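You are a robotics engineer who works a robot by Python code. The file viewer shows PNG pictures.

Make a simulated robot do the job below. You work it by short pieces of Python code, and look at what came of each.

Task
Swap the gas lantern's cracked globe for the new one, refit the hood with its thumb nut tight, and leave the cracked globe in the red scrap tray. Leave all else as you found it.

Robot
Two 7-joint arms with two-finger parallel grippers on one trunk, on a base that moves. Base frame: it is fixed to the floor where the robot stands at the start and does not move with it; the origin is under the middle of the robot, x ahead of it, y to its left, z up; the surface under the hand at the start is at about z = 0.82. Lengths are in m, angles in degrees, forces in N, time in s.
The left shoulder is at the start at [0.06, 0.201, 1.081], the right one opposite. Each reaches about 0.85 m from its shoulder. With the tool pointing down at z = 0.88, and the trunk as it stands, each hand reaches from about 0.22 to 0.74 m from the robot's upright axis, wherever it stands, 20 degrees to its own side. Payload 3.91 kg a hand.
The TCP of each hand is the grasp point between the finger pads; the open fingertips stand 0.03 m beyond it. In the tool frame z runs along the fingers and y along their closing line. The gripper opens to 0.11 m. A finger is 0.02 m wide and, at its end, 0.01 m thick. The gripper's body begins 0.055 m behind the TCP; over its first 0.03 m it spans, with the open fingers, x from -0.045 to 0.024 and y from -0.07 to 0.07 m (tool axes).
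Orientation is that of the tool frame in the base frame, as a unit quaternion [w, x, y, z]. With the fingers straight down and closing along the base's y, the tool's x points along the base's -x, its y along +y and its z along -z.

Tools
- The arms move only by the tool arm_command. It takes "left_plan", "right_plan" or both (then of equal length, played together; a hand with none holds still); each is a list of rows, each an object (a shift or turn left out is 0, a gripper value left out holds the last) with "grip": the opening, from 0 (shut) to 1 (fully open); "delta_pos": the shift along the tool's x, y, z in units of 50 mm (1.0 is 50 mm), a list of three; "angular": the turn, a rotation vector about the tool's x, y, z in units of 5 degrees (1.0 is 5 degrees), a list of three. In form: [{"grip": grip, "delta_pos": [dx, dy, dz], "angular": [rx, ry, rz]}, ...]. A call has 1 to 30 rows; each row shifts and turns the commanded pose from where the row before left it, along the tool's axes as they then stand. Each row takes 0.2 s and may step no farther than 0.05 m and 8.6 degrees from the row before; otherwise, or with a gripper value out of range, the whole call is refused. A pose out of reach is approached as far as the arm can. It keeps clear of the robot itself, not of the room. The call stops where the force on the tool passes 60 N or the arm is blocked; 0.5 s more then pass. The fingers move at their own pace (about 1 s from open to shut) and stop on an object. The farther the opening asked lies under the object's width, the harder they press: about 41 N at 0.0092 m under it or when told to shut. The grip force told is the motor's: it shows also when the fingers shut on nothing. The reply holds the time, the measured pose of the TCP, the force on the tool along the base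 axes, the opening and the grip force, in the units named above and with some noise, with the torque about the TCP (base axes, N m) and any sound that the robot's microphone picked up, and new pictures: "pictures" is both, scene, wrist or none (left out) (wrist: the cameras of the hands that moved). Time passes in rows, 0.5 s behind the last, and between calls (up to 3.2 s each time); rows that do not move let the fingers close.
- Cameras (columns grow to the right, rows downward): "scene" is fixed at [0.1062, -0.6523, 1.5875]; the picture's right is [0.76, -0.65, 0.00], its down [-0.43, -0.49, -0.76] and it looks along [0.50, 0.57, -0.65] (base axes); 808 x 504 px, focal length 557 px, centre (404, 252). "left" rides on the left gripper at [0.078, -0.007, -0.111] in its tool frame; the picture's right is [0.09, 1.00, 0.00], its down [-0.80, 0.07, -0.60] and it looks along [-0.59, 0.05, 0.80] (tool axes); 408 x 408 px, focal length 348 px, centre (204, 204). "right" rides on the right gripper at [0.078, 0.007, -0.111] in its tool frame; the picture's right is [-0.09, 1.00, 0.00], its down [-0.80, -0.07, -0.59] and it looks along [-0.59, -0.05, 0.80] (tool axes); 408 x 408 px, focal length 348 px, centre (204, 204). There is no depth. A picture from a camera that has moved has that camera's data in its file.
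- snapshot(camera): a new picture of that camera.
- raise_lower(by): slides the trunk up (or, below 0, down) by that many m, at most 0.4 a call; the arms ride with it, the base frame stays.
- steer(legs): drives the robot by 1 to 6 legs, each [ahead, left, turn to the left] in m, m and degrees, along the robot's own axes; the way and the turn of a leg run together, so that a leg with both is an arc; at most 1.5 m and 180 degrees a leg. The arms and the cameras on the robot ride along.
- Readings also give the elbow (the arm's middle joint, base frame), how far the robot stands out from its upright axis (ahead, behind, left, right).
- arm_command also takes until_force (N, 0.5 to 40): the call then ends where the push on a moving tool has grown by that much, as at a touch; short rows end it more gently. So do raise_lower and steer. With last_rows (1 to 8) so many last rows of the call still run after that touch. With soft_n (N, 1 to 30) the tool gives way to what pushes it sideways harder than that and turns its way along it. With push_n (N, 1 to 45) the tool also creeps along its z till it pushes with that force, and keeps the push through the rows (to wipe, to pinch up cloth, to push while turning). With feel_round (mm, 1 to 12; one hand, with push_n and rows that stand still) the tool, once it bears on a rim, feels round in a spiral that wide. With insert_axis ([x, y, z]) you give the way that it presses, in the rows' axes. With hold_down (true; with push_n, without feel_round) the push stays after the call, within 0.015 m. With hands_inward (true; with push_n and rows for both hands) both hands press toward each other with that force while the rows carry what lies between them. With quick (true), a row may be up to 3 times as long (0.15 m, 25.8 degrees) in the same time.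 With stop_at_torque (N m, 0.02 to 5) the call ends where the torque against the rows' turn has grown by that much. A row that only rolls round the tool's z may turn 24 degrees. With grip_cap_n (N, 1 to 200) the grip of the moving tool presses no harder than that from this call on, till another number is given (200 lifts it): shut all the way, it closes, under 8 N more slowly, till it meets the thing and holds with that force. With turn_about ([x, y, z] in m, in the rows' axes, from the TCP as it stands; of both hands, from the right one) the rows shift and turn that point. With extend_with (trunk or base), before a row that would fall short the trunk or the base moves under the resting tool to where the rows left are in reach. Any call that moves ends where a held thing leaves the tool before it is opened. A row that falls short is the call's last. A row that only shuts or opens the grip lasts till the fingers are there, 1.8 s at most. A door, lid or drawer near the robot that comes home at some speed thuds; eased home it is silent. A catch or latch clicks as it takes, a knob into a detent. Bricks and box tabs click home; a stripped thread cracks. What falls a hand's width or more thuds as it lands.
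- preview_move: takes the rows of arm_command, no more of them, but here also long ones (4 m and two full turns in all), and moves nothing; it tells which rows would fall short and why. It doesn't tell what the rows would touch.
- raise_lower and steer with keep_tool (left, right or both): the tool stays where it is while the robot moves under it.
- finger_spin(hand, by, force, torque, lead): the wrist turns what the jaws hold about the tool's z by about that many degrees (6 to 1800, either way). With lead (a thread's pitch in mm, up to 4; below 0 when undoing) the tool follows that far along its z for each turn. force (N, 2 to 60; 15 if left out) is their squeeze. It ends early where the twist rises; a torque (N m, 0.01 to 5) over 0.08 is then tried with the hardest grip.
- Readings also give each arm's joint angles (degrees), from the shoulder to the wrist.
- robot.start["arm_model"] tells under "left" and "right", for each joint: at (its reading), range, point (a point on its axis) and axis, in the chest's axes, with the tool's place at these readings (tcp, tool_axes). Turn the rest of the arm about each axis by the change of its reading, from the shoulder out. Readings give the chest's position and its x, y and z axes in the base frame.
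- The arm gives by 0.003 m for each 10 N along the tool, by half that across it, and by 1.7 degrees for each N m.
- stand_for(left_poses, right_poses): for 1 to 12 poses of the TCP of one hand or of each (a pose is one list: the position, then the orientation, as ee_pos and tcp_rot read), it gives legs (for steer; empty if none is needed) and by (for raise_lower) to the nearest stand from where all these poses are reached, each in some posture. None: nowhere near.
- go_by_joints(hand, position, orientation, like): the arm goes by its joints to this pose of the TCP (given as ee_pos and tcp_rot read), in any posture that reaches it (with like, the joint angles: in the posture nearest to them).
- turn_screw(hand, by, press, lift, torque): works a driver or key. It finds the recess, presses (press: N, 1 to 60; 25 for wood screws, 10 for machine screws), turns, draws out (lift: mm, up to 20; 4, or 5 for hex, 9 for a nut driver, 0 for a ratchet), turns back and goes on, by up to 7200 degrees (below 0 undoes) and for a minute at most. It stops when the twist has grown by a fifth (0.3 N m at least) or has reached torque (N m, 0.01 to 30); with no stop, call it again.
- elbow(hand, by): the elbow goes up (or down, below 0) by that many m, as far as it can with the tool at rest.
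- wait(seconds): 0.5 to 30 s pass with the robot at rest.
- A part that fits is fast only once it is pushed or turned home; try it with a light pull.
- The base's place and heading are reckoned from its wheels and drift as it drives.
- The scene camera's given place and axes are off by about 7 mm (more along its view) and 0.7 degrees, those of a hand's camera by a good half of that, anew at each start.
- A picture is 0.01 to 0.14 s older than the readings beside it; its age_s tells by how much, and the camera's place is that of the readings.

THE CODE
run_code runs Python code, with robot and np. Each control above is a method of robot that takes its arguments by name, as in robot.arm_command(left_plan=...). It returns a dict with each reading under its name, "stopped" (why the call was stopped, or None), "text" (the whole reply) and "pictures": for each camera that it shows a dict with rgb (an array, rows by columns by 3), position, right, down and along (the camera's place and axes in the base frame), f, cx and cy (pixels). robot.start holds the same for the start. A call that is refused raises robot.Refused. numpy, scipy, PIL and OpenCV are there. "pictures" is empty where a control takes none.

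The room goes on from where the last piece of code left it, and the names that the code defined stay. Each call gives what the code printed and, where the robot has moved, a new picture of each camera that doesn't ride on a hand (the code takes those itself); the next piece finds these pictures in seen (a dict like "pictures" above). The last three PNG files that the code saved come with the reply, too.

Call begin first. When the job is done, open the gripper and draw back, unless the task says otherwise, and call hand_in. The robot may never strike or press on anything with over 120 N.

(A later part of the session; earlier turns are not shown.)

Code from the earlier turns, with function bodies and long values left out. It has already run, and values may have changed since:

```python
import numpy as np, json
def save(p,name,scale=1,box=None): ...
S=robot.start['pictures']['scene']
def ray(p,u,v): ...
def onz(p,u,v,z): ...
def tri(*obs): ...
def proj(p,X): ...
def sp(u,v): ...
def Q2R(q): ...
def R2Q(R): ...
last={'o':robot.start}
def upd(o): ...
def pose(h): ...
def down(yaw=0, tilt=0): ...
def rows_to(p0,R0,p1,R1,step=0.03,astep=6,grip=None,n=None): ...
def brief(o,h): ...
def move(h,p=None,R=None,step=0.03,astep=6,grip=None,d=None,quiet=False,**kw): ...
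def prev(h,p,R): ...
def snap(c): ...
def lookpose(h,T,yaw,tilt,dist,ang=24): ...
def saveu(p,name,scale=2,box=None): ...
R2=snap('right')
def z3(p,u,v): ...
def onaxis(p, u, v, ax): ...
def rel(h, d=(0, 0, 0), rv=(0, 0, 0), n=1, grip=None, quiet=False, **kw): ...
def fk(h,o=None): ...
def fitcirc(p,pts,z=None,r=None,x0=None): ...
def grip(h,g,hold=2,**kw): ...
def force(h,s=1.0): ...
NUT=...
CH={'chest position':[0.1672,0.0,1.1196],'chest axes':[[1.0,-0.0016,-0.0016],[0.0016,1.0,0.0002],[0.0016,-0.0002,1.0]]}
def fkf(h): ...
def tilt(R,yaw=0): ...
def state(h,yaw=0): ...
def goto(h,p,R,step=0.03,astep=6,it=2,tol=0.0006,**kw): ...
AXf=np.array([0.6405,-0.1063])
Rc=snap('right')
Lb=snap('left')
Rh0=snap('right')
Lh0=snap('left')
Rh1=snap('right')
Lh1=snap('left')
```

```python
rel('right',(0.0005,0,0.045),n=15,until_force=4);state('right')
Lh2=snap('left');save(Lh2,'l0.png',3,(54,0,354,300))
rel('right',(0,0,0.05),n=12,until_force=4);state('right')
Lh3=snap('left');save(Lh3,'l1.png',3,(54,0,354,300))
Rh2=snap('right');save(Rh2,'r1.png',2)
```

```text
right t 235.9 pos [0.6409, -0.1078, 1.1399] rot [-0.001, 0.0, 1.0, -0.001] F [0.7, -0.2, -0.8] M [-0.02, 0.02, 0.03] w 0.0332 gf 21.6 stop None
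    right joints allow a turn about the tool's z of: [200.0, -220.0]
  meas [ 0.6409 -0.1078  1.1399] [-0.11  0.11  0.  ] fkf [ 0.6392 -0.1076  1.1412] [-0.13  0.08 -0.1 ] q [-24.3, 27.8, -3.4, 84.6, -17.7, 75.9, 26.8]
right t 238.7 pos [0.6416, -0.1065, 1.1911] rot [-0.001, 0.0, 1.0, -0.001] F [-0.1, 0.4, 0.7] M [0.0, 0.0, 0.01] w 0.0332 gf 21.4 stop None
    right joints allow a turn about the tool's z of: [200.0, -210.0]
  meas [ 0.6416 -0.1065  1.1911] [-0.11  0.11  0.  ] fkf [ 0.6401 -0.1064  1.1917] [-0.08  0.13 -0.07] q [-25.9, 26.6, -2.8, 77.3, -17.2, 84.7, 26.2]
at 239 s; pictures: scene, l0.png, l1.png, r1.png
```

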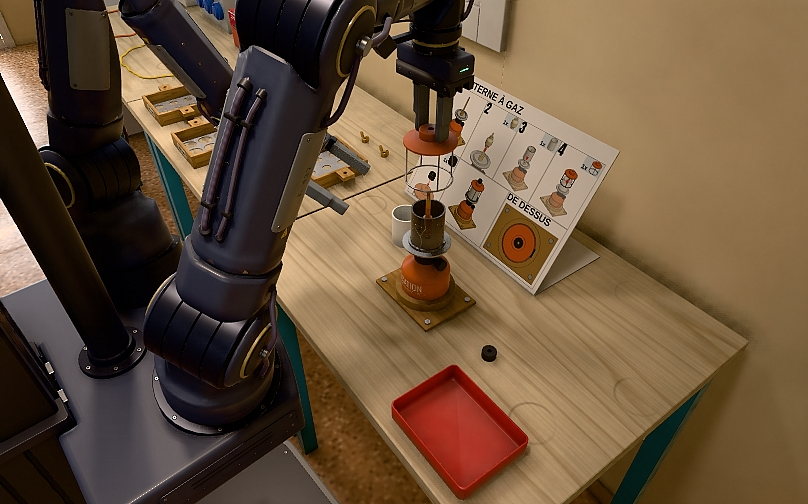

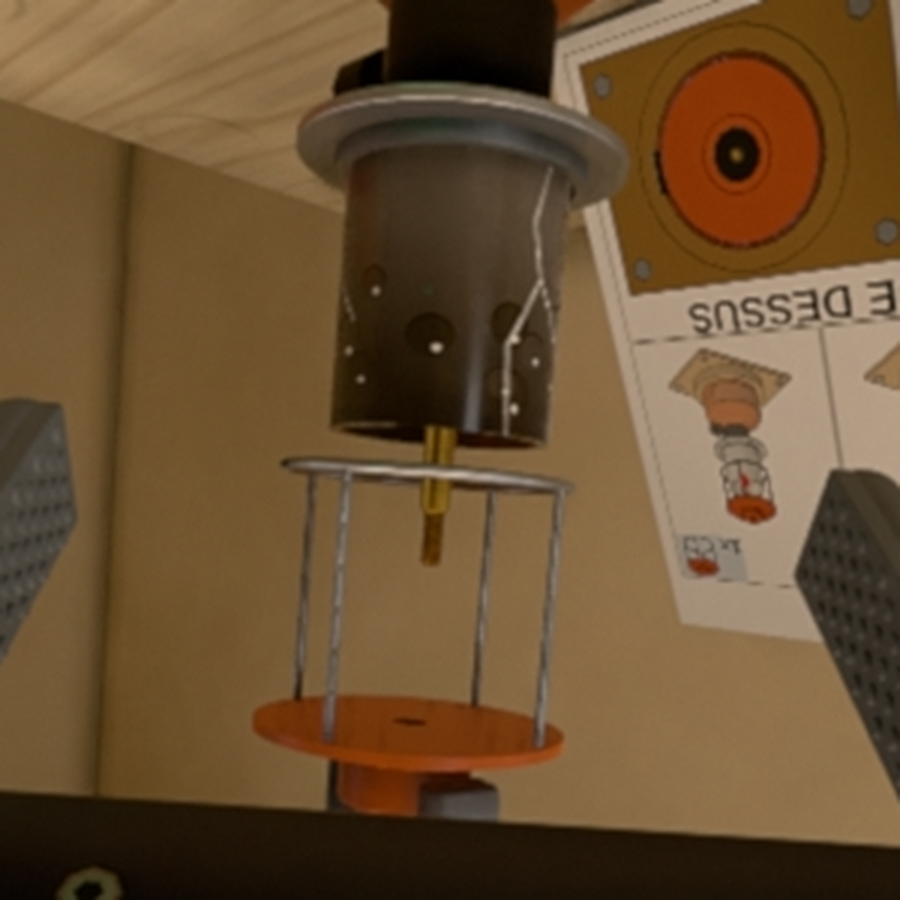

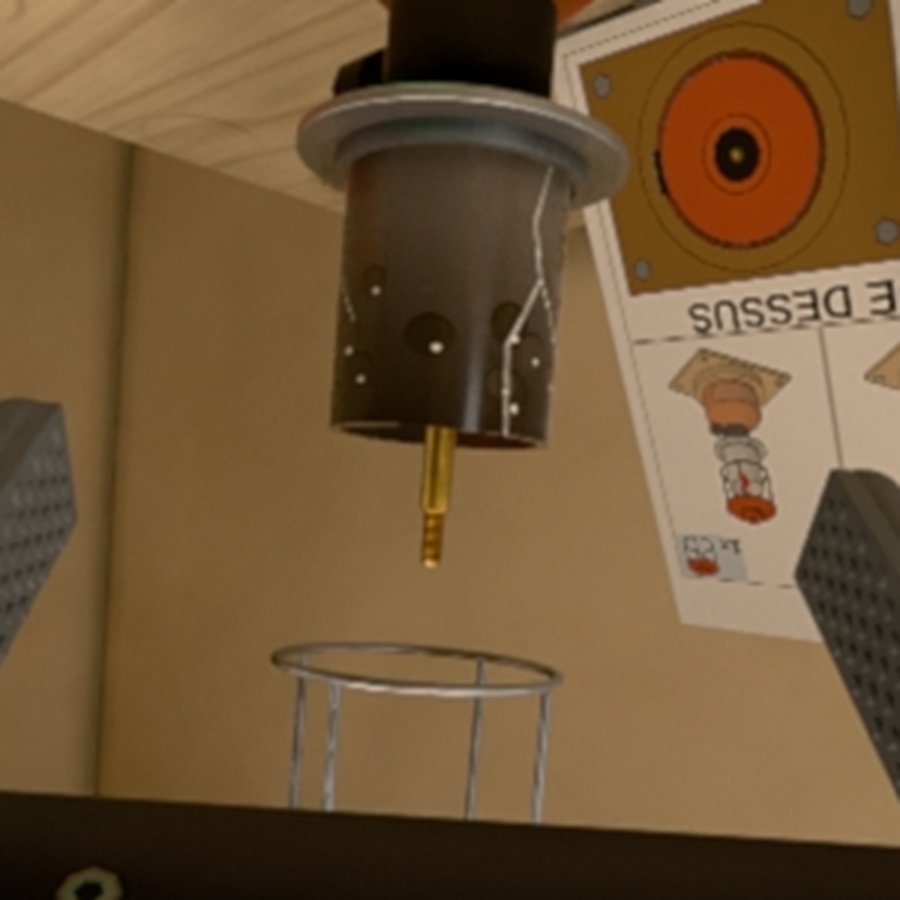

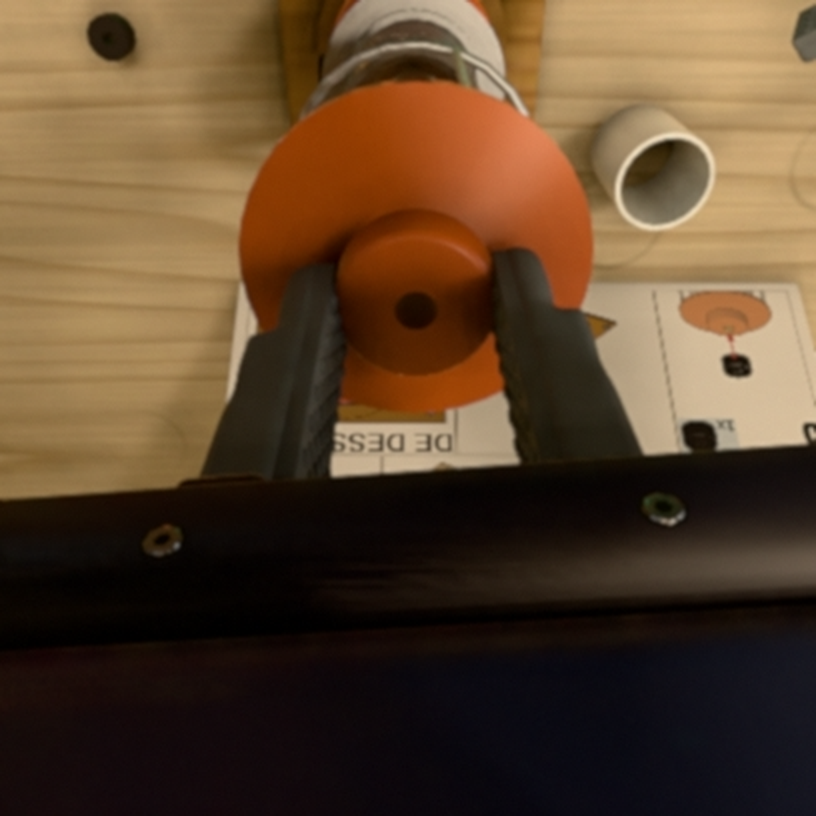

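```python
goto('right',[0.65,-0.40,1.19],down(0),step=0.025,it=1)
goto('right',[0.65,-0.40,0.97],down(0),step=0.025,it=2);state('right')
o=rel('right',(0,0,-0.05),n=28,until_force=2.5);state('right');force('right')
Rh_t=snap('right');save(Rh_t,'r1.png',2)
```

```text
meas [ 0.652  -0.4007  0.969 ] [0.23 0.23 0.  ] fkf [ 0.6514 -0.4002  0.9704] [-0.06  0.16 -0.  ] q [12.4, 34.8, -13.3, 86.5, -13.9, 52.4, -15.1]
right t 250.4 pos [0.6523, -0.4, 0.9297] rot [-0.002, 0.0, 1.0, 0.001] F [-1.1, 0.7, 0.0] M [0.01, -0.04, -0.01] w 0.0332 gf 21.6 stop stopped in row 24 (right hand): the force on the tool changed by as much as was asked; the commanded pose now lies on the row's line, as far along as the tool got
    right joints allow a turn about the tool's z of: [240.0, -180.0] | stopped in row 24 (right hand): the force on the tool changed by as much as was asked; the commanded pose now lies on the row's line, as far along as the tool got
  meas [ 0.6523 -0.4     0.9297] [0.11 0.23 0.  ] fkf [ 0.651  -0.3988  0.931 ] [-0.01  0.28 -0.  ] q [13.9, 39.0, -13.3, 87.4, -13.8, 47.2, -15.0]
  F [0.4, 0.6, -0.9] M [0.03, -0.04, 0.04] w 0.0332 gf 22.1
at 251 s; pictures: scene, r1.png
```

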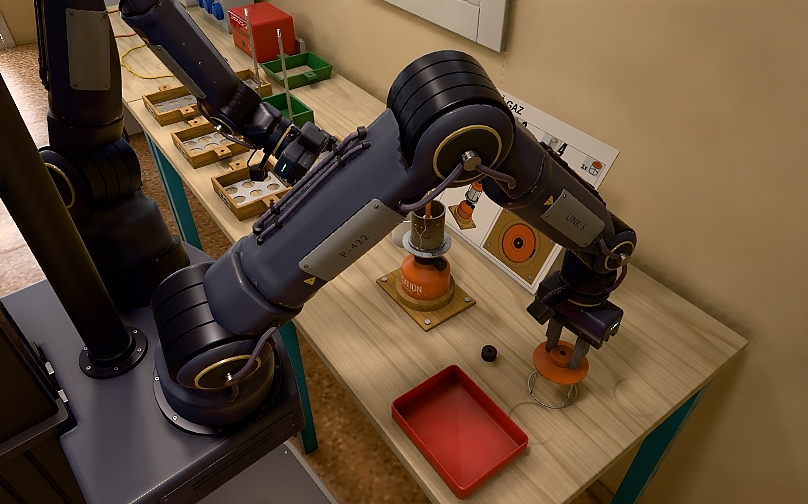

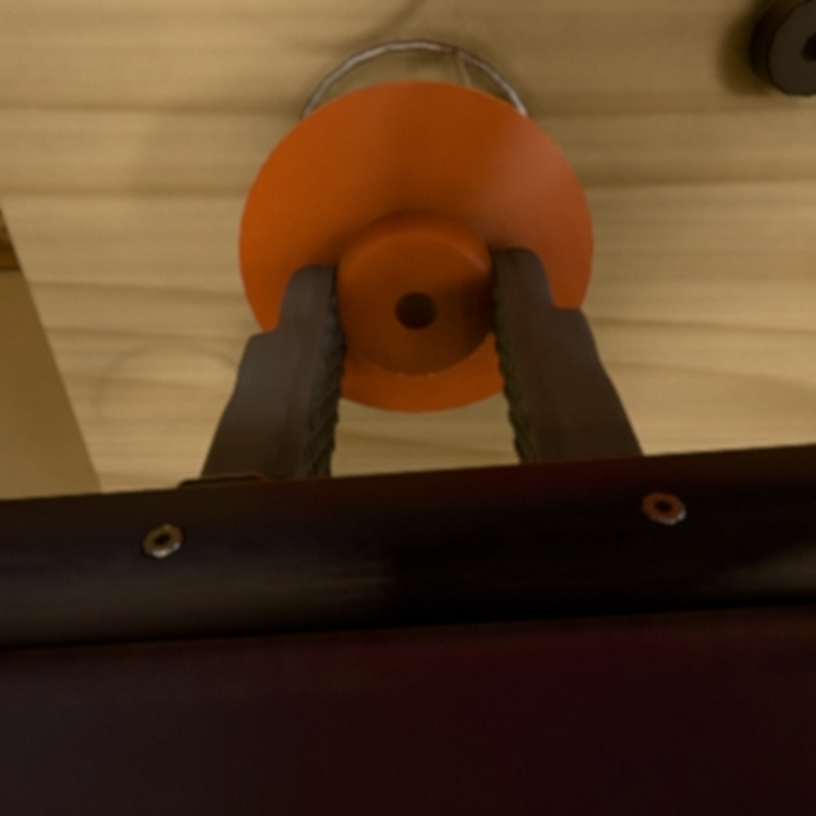

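```python
rel('right',(0,0,-0.0006),n=1)
HT=fkf('right')[0].copy();print(HT)
grip('right',0.5); Rh_open=snap('right'); save(Rh_open,'r0.png',2)
rel('right',(0,0,0.04),n=4)
rel('right',(0,0,0.16),n=6,grip=0.75)
goto('right',[*AXf,1.13],down(0));state('right')
Rg0=snap('right');save(Rg0,'r1.png',4,(104,20,304,220))
```

```text
right t 251.9 pos [0.6521, -0.3996, 0.929] rot [-0.002, 0.0, 1.0, -0.002] F [0.1, 0.7, 1.1] M [-0.07, -0.11, 0.01] w 0.0332 gf 21.3 stop None
    right joints allow a turn about the tool's z of: [240.0, -180.0]
[ 0.6502 -0.3994  0.9301]
right t 253.1 pos [0.6519, -0.4022, 0.9295] rot [-0.002, 0.0, 1.0, -0.002] F [0.4, 0.6, -0.2] M [0.0, 0.02, -0.03] w 0.0552 gf 0.1 stop None
    right joints allow a turn about the tool's z of: [240.0, -180.0]
right t 254.3 pos [0.6532, -0.4011, 0.9694] rot [-0.002, 0.0, 1.0, -0.002] F [0.0, -0.8, 0.0] M [0.01, 0.01, 0.0] w 0.0552 gf 0.1 stop None
    right joints allow a turn about the tool's z of: [240.0, -180.0]
right t 256.1 pos [0.6513, -0.4014, 1.1284] rot [-0.003, 0.0, 1.0, -0.001] F [0.5, 0.5, 0.8] M [0.0, 0.0, 0.04] w 0.083 gf 0.1 stop None
    right joints allow a turn about the tool's z of: [230.0, -170.0]
  meas [ 0.6423 -0.1067  1.1295] [0.11 0.   0.11] fkf [ 0.6407 -0.1068  1.1308] [ 0.05 -0.28 -0.05] q [-24.3, 28.3, -4.0, 85.8, -17.6, 73.7, 26.7]
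at 260 s; pictures: scene, r0.png, r1.png
```

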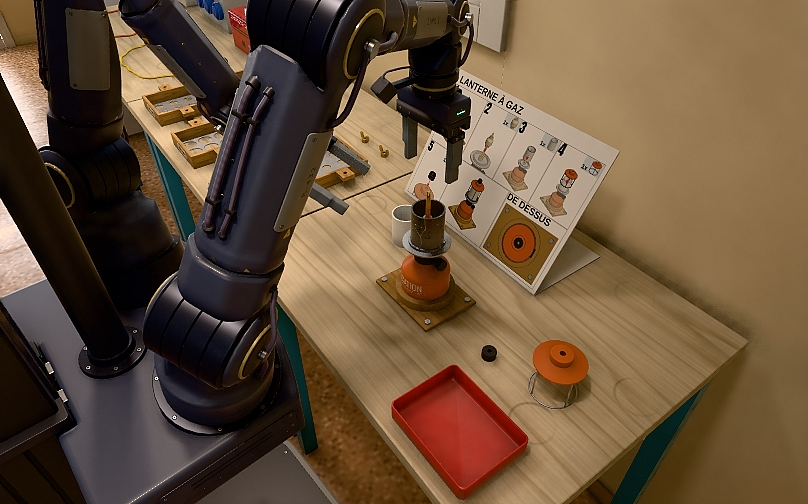

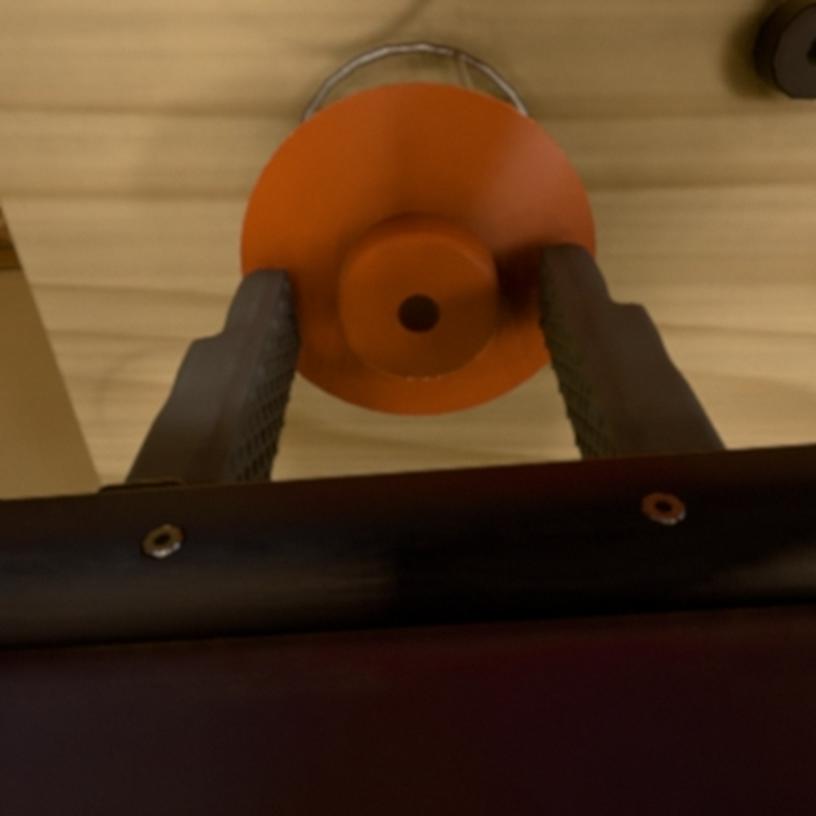

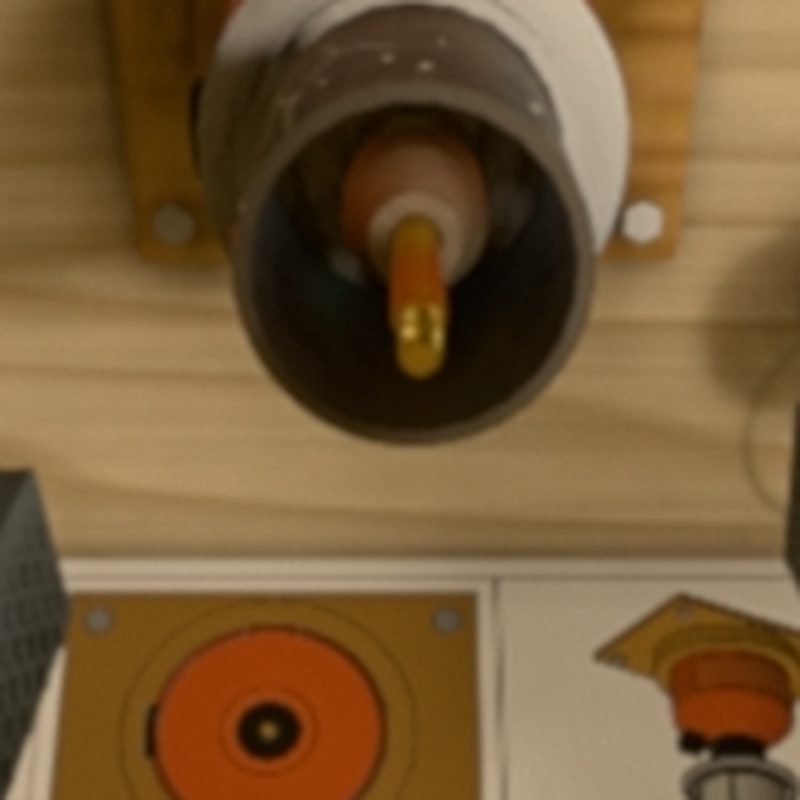

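```python
goto('right',[*AXf,1.06],down(0),step=0.012);state('right')
goto('right',[*AXf,1.022],down(0),step=0.005,until_force=3);state('right')
Rg1=snap('right');save(Rg1,'r1.png',3,(54,0,354,300))
Lg1=snap('left');save(Lg1,'l1.png',3,(54,0,354,300))
```

```text
meas [ 0.6421 -0.1072  1.0587] [0.11 0.34 0.  ] fkf [ 0.6413 -0.107   1.0602] [ 0.06  0.23 -0.08] q [-21.9, 33.0, -4.9, 92.2, -18.4, 62.6, 27.3]
  meas [ 0.6417 -0.108   1.0204] [-0.34  0.11  0.  ] fkf [ 0.64  -0.106  1.022] [-0.22 -0.1   0.  ] q [-21.2, 36.1, -5.7, 95.3, -19.5, 56.1, 28.3]
at 265 s; pictures: scene, r1.png, l1.png
```

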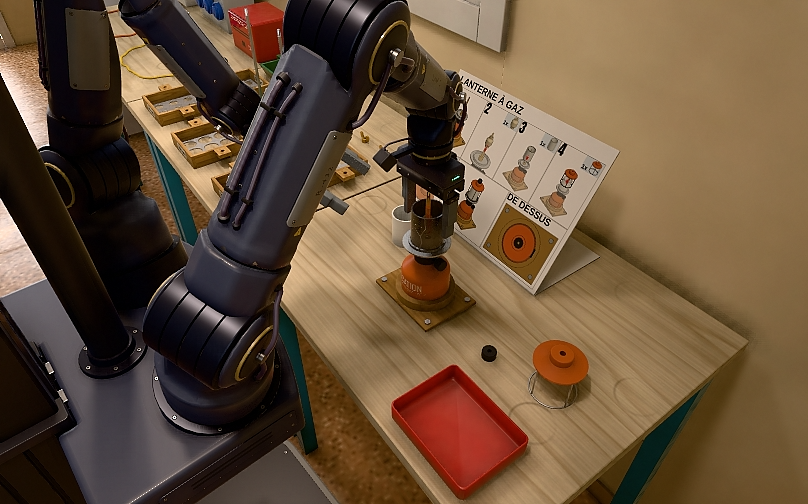

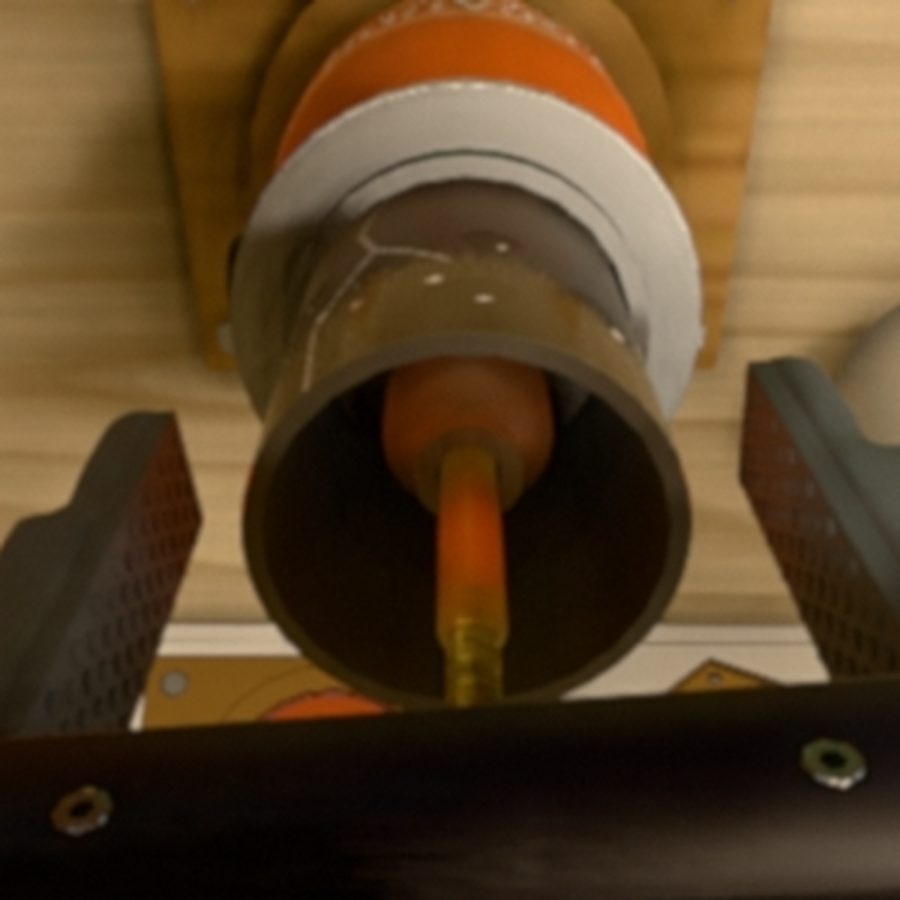

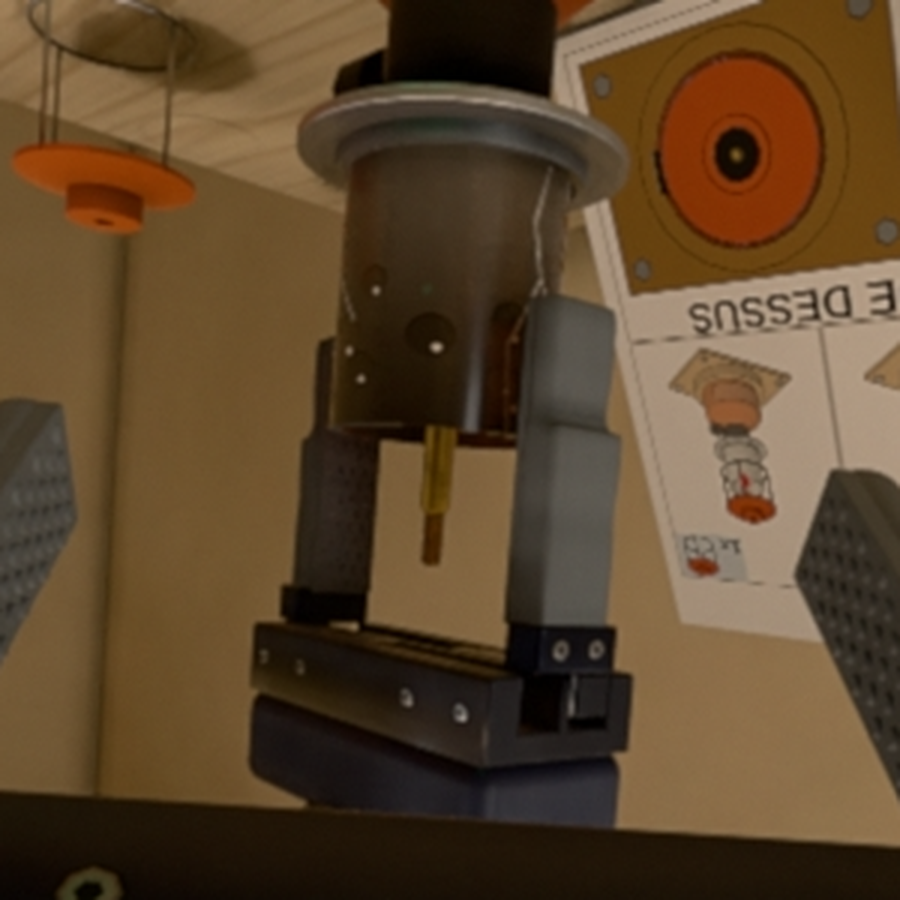

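```python
grip('right',0.6,hold=2,grip_cap_n=7)
grip('right',0.0,hold=8,grip_cap_n=7);force('right',1.5);state('right')
Rg2=snap('right');save(Rg2,'r0.png',3,(54,0,354,300)); GLf=fkf('right')
rel('right',(0,0,0.012),n=8,until_force=4);force('right',1.5);state('right')
Rg3=snap('right');save(Rg3,'r1.png',3,(54,0,354,300))
Lg3=snap('left');save(Lg3,'l1.png',3,(54,0,354,300))
```

```text
right t 266.7 pos [0.6412, -0.1079, 1.0204] rot [-0.001, -0.001, 1.0, 0.0] F [-0.1, -0.2, 0.1] M [-0.04, 0.0, 0.02] w 0.067 gf 0.0 stop None
    right joints allow a turn about the tool's z of: [200.0, -230.0]
right t 269.5 pos [0.6413, -0.1078, 1.0198] rot [-0.001, 0.0, 1.0, -0.002] F [0.2, 0.5, -0.5] M [0.05, 0.0, 0.02] w 0.0577 gf 8.6 stop None
    right joints allow a turn about the tool's z of: [200.0, -230.0]
  F [0.1, 0.5, 0.2] M [-0.03, 0.06, 0.0] w 0.0577 gf 8.3
  meas [ 0.6413 -0.1077  1.0198] [-0.23  0.11  0.  ] fkf [ 0.6394 -0.1068  1.0213] [-0.25  0.02  0.04] q [-21.1, 36.1, -5.7, 95.4, -19.5, 56.1, 28.2]
right t 273.0 pos [0.6415, -0.1092, 1.034] rot [-0.001, 0.0, 1.0, -0.002] F [0.6, 0.3, -1.2] M [0.03, 0.05, 0.0] w 0.0577 gf 8.4 stop None
    right joints allow a turn about the tool's z of: [200.0, -220.0]
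  F [0.6, -0.1, -1.2] M [-0.03, 0.01, 0.0] w 0.0577 gf 8.6
  meas [ 0.6416 -0.1092  1.0337] [-0.23  0.11  0.  ] fkf [ 0.6397 -0.1067  1.0341] [-0.25  0.05  0.01] q [-21.5, 35.0, -5.5, 94.5, -19.2, 58.2, 28.0]
at 275 s; pictures: scene, r0.png, r1.png, l1.png
```

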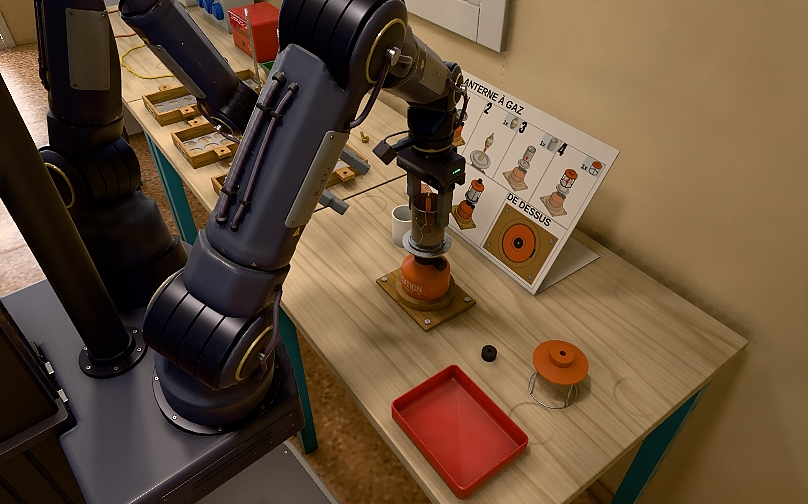

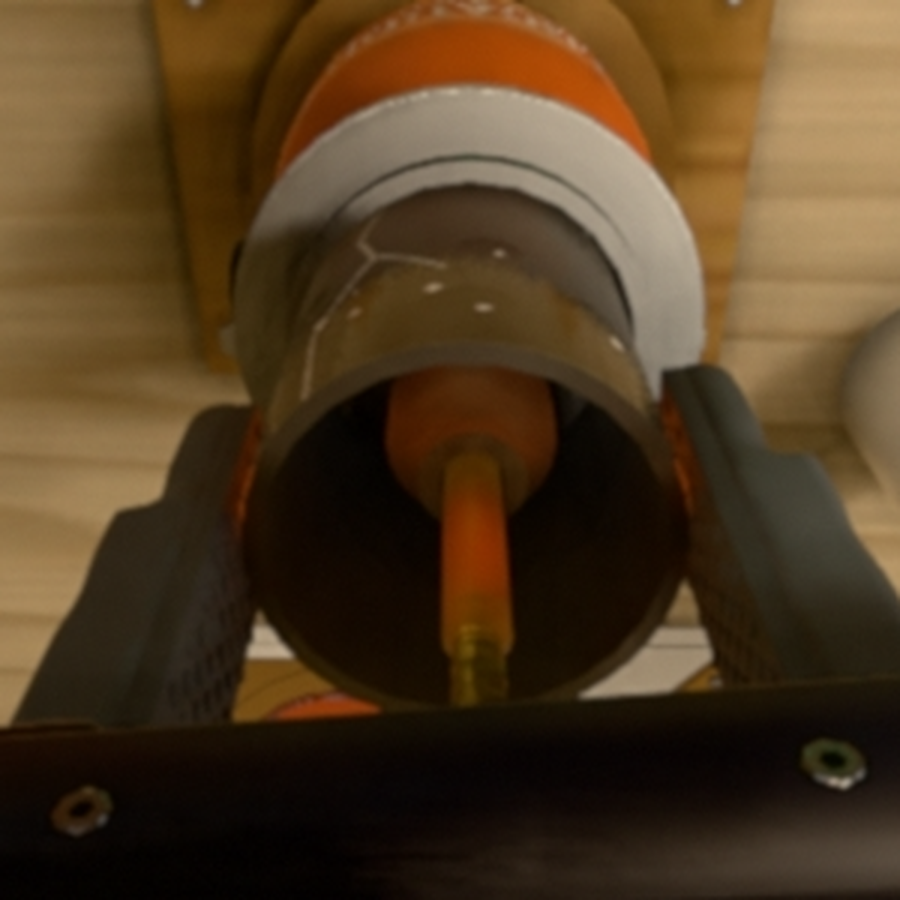

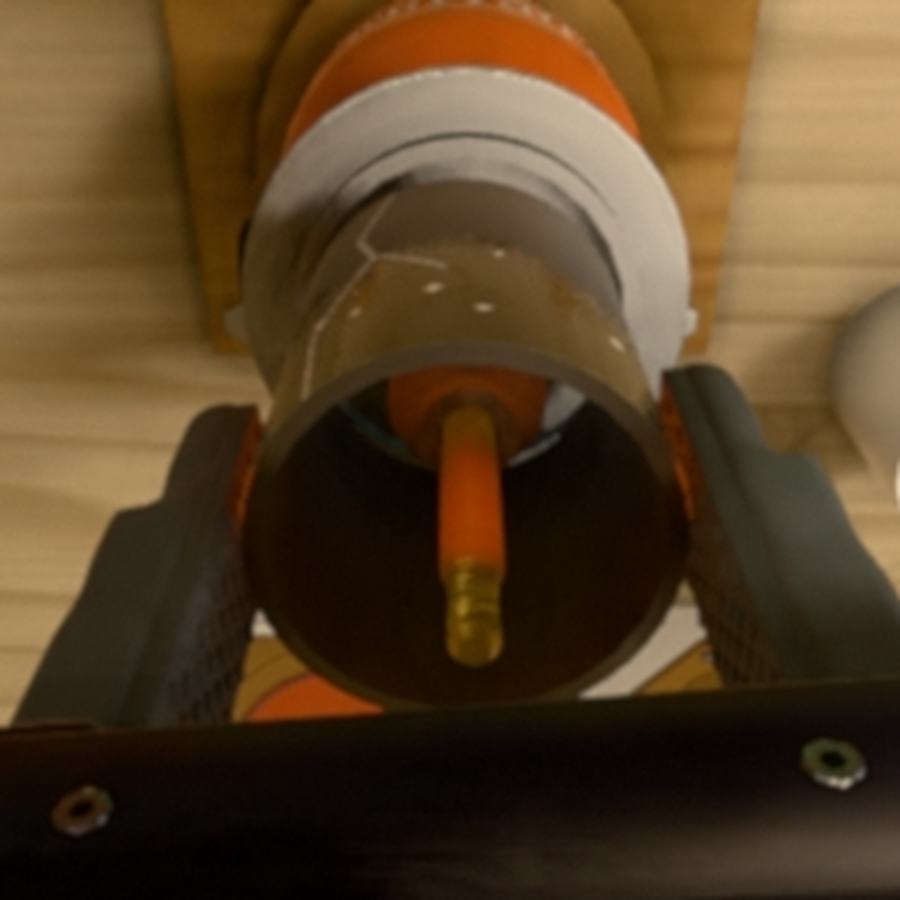

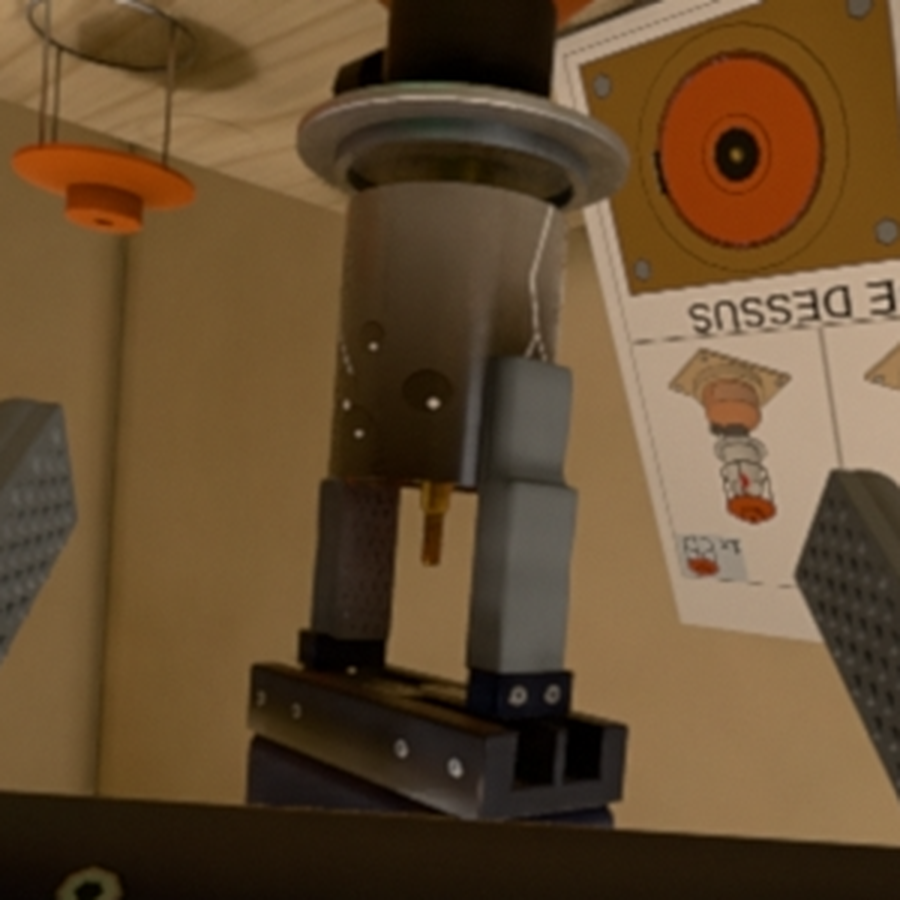

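```python
refs={}
for z in [1.07,1.11,1.155]:
    goto('right',[0.640,-0.1063,z],down(0),step=0.004,it=1,until_force=4);state('right')
    refs[z]=(snap('right'),snap('left'),fkf('right'))
save(refs[1.155][0],'r1.png',3,(54,0,354,300));save(refs[1.155][1],'l1.png',3,(54,0,354,300))
```

```text
meas [ 0.6409 -0.1076  1.0684] [ 0.23 -0.11  0.  ] fkf [ 0.641  -0.1076  1.0698] [ 0.12 -0.36 -0.  ] q [-22.4, 31.9, -5.0, 92.0, -18.4, 63.4, 27.2]
  meas [ 0.6401 -0.1067  1.1112] [-0.23  0.11  0.11] fkf [ 0.6386 -0.1072  1.1119] [-0.1  -0.03  0.02] q [-23.9, 29.1, -4.4, 88.2, -17.8, 70.7, 26.9]
  meas [ 0.6408 -0.1058  1.1524] [-0.23  0.23  0.11] fkf [ 0.6403 -0.105   1.154 ] [-0.2   0.05  0.08] q [-25.4, 27.7, -3.9, 82.6, -17.3, 78.1, 26.5]
at 282 s; pictures: scene, r1.png, l1.png
```

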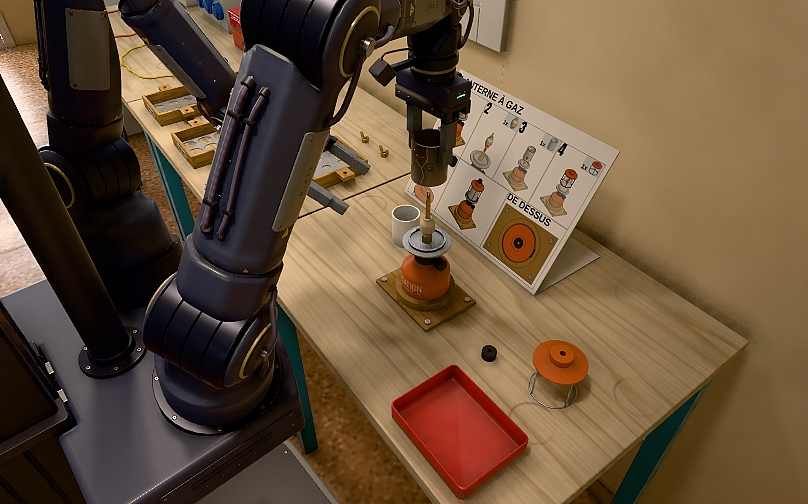

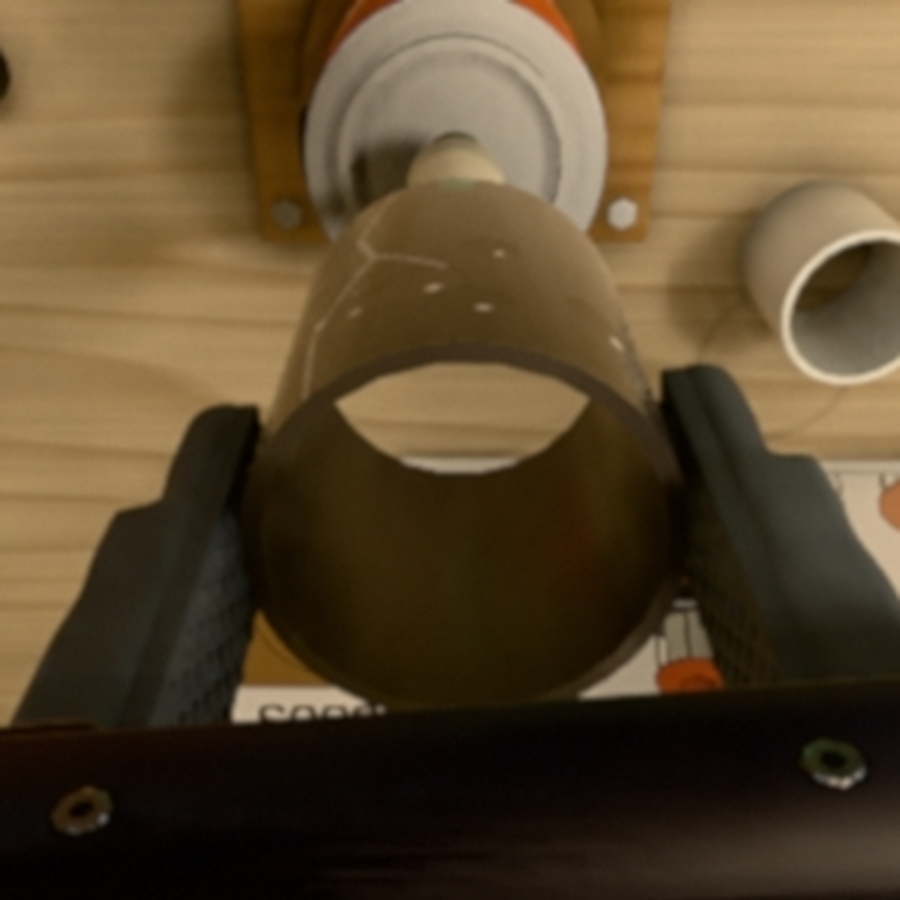

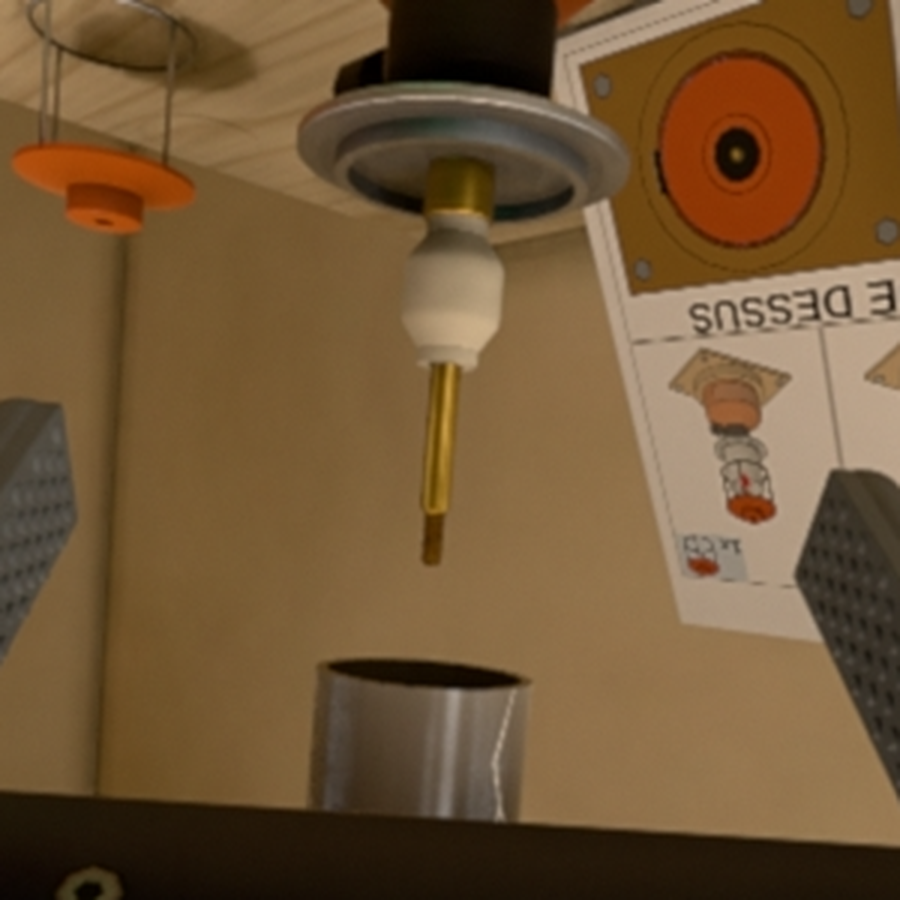

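```python
corr=np.array([0.621,-0.2895,0.828])-onz(S,489,353,0.828);print(corr)
tc=[onz(S,u,v,0.846)+corr for u,v in [(391,403),(456,364),(529,440),(462,497)]];print(np.array(tc),np.mean(tc,0))
TC=np.mean(tc,0)
goto('right',[TC[0],TC[1],1.15],down(0),step=0.02,it=1)
goto('right',[TC[0],TC[1],0.94],down(0),step=0.02,it=2);state('right')
save(snap('right'),'r1.png',2)
```

```text
[ 0.0018 -0.0072  0.    ]
[[ 0.4209 -0.2659  0.846 ]
 [ 0.5504 -0.2783  0.846 ]
 [ 0.5336 -0.4466  0.846 ]
 [ 0.3988 -0.4423  0.846 ]] [ 0.4759 -0.3583  0.846 ]
  meas [ 0.4774 -0.358   0.9396] [0.23 0.23 0.  ] fkf [ 0.4763 -0.3577  0.9403] [0.21 0.13 0.17] q [6.3, 18.0, -25.8, 125.7, -19.4, 29.3, -14.3]
at 289 s; pictures: scene, r1.png
```

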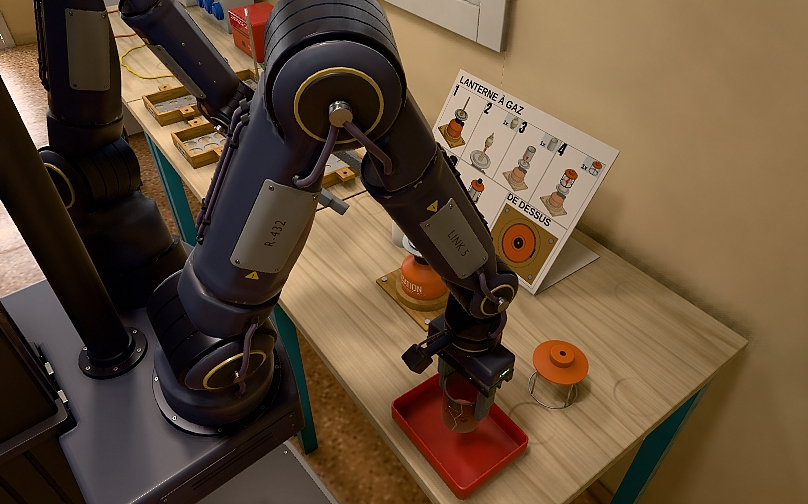

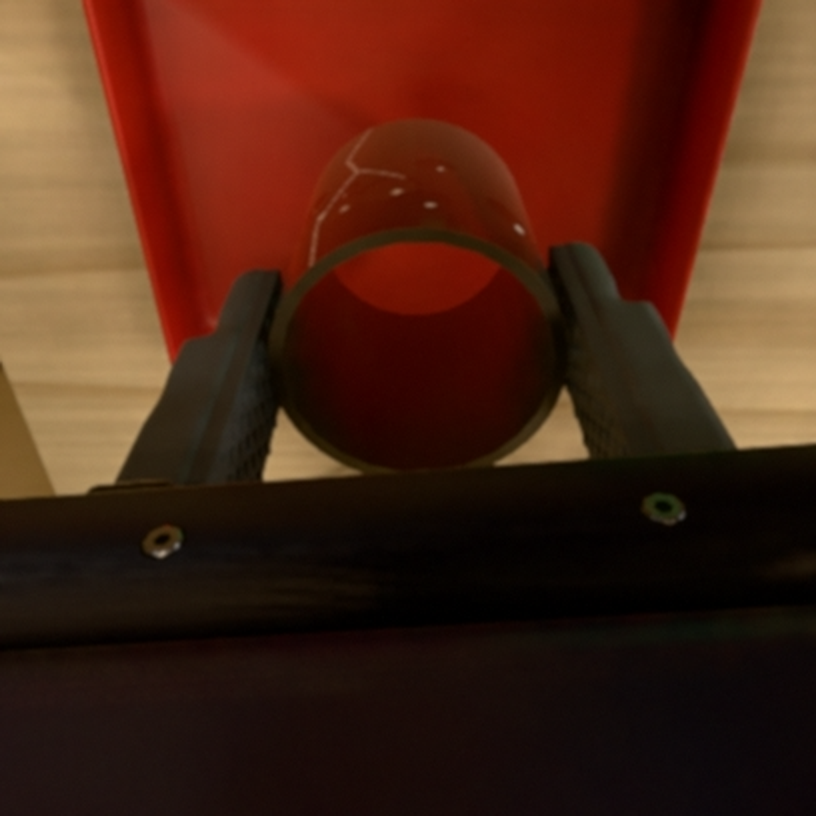

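```python
rel('right',(0,0,-0.032),n=10,until_force=2.5)
o=rel('right',(0,0,-0.028),n=28,until_force=2.0);state('right');F=force('right',1.5)
save(snap('right'),'r0.png',2)
```

```text
right t 291.9 pos [0.4778, -0.3577, 0.9082] rot [-0.002, 0.0, 1.0, 0.002] F [0.5, 0.3, -1.1] M [-0.04, -0.01, 0.05] w 0.0577 gf 7.7 stop None
    right joints allow a turn about the tool's z of: [260.0, -190.0]
right t 295.6 pos [0.4771, -0.3573, 0.8935] rot [-0.002, 0.0, 1.0, 0.002] F [0.1, -0.2, -0.5] M [-0.01, 0.0, 0.0] w 0.0577 gf 8.2 stop stopped in row 16 (right hand): the force on the tool changed by as much as was asked; the commanded pose now lies on the row's line, as far along as the tool got
    right joints allow a turn about the tool's z of: [270.0, -200.0] | stopped in row 16 (right hand): the force on the tool changed by as much as was asked; the commanded pose now lies on the row's line, as far along as the tool got
  meas [ 0.4771 -0.3573  0.8935] [0.23 0.23 0.  ] fkf [ 0.4768 -0.3571  0.8947] [ 0.18 -0.06  0.13] q [10.6, 26.8, -24.5, 125.9, -18.1, 19.6, -15.4]
  F [-0.7, 0.2, -0.2] M [-0.01, 0.01, -0.04] w 0.0577 gf 8.6
at 297 s; pictures: scene, r0.png
```

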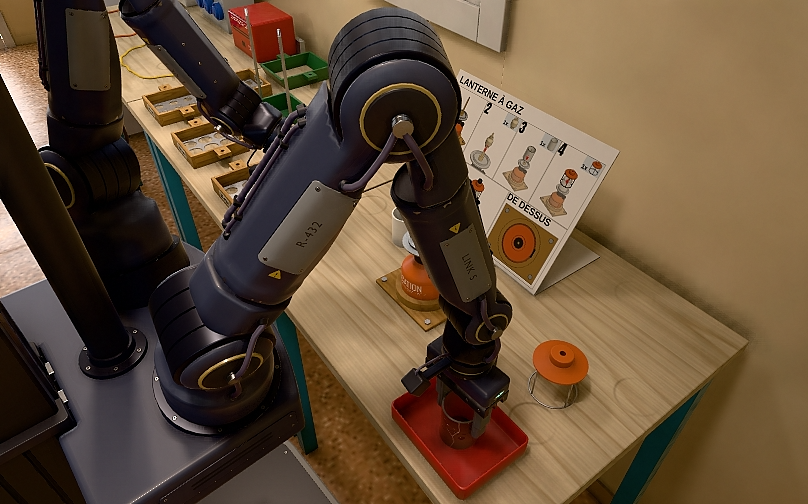

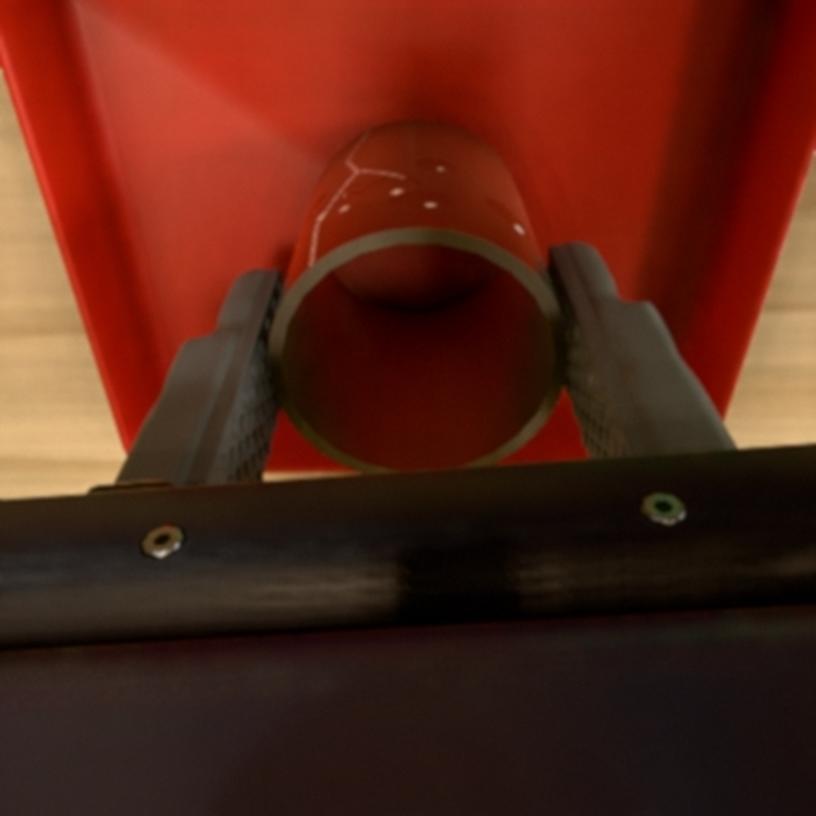

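```python
grip('right',0.75,hold=3)
rel('right',(0,0,0.06),n=6)
goto('right',[0.50,-0.33,1.16],down(0),it=1)
# new globe from earlier right camera pictures
for nm,p,uv in [('h2',Rh2,(665/2,180/2)),('R2',R2,(54+738/3,393/3))]:
    print(nm,onz(p,*uv,0.89))
print('bias check nut',onz(Rh2,111/2,37/2,0.834),NUT)
LP=pose('left');print(LP[0],last['o']['left_joint angles'])
prev('right',[0.71,0.035,1.16],down(0));
print(robot.stand_for(right_poses=[[0.71,0.035,1.12,0,0,1,0],[0.71,0.035,0.89,0,0,1,0]])['text'])
```

```text
right t 298.4 pos [0.4766, -0.3573, 0.8937] rot [-0.002, 0.0, 1.0, 0.003] F [0.8, -0.3, -0.4] M [0.01, -0.03, 0.05] w 0.0828 gf 0.0 stop None
    right joints allow a turn about the tool's z of: [270.0, -200.0]
right t 300.1 pos [0.4778, -0.3564, 0.9528] rot [-0.002, 0.0, 1.0, 0.002] F [0.1, -0.2, 0.2] M [-0.04, -0.02, 0.02] w 0.0828 gf 0.1 stop None
    right joints allow a turn about the tool's z of: [260.0, -170.0]
h2 [0.7123 0.0394 0.89  ]
R2 [0.7113 0.0374 0.89  ]
bias check nut [ 0.6163 -0.284   0.834 ] [ 0.6215 -0.2871  0.8536]
[0.5556 0.0135 1.0568] [-62.2, 32.8, -56.0, 137.4, 116.6, 47.7, -147.8]
every row is in reach
legs: [[0.0, 0.0, 15.0]]
by: 0.0
at 302 s; pictures: scene
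```

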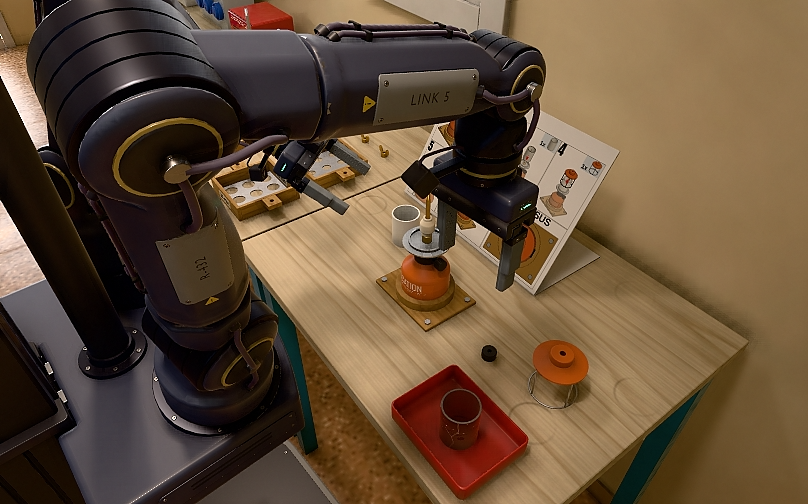

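```python
LOBS=fkf('left')
rel('left',(-0.075,0.17,0.07),n=8)
goto('right',[0.62,-0.10,1.17],down(0),it=1)
goto('right',[0.716,0.035,1.13],down(0),it=1)
goto('right',[0.716,0.035,1.0],down(0),step=0.015,it=2,until_force=5);state('right');print(last['o']['right_elbow'])
Rn0=snap('right');save(Rn0,'r1.png',3,(54,0,354,300))
```

```text
left t 304.6 pos [0.4796, 0.1842, 1.1244] rot [0.429, 0.404, 0.775, -0.227] F [0.5, 0.0, 0.3] M [-0.01, -0.01, -0.02] w 0.1098 gf 0.0 stop None
    left joints allow a turn about the tool's z of: [170.0, -290.0]
  meas [0.7177 0.0373 0.9983] [-0.11  0.    0.34] fkf [0.7161 0.0356 0.9997] [ 0.08 -0.11  0.3 ] q [-28.1, 59.5, -1.7, 64.2, -17.8, 66.6, 35.3]
[0.4796, -0.1312, 1.3296]
at 316 s; pictures: scene, r1.png
```

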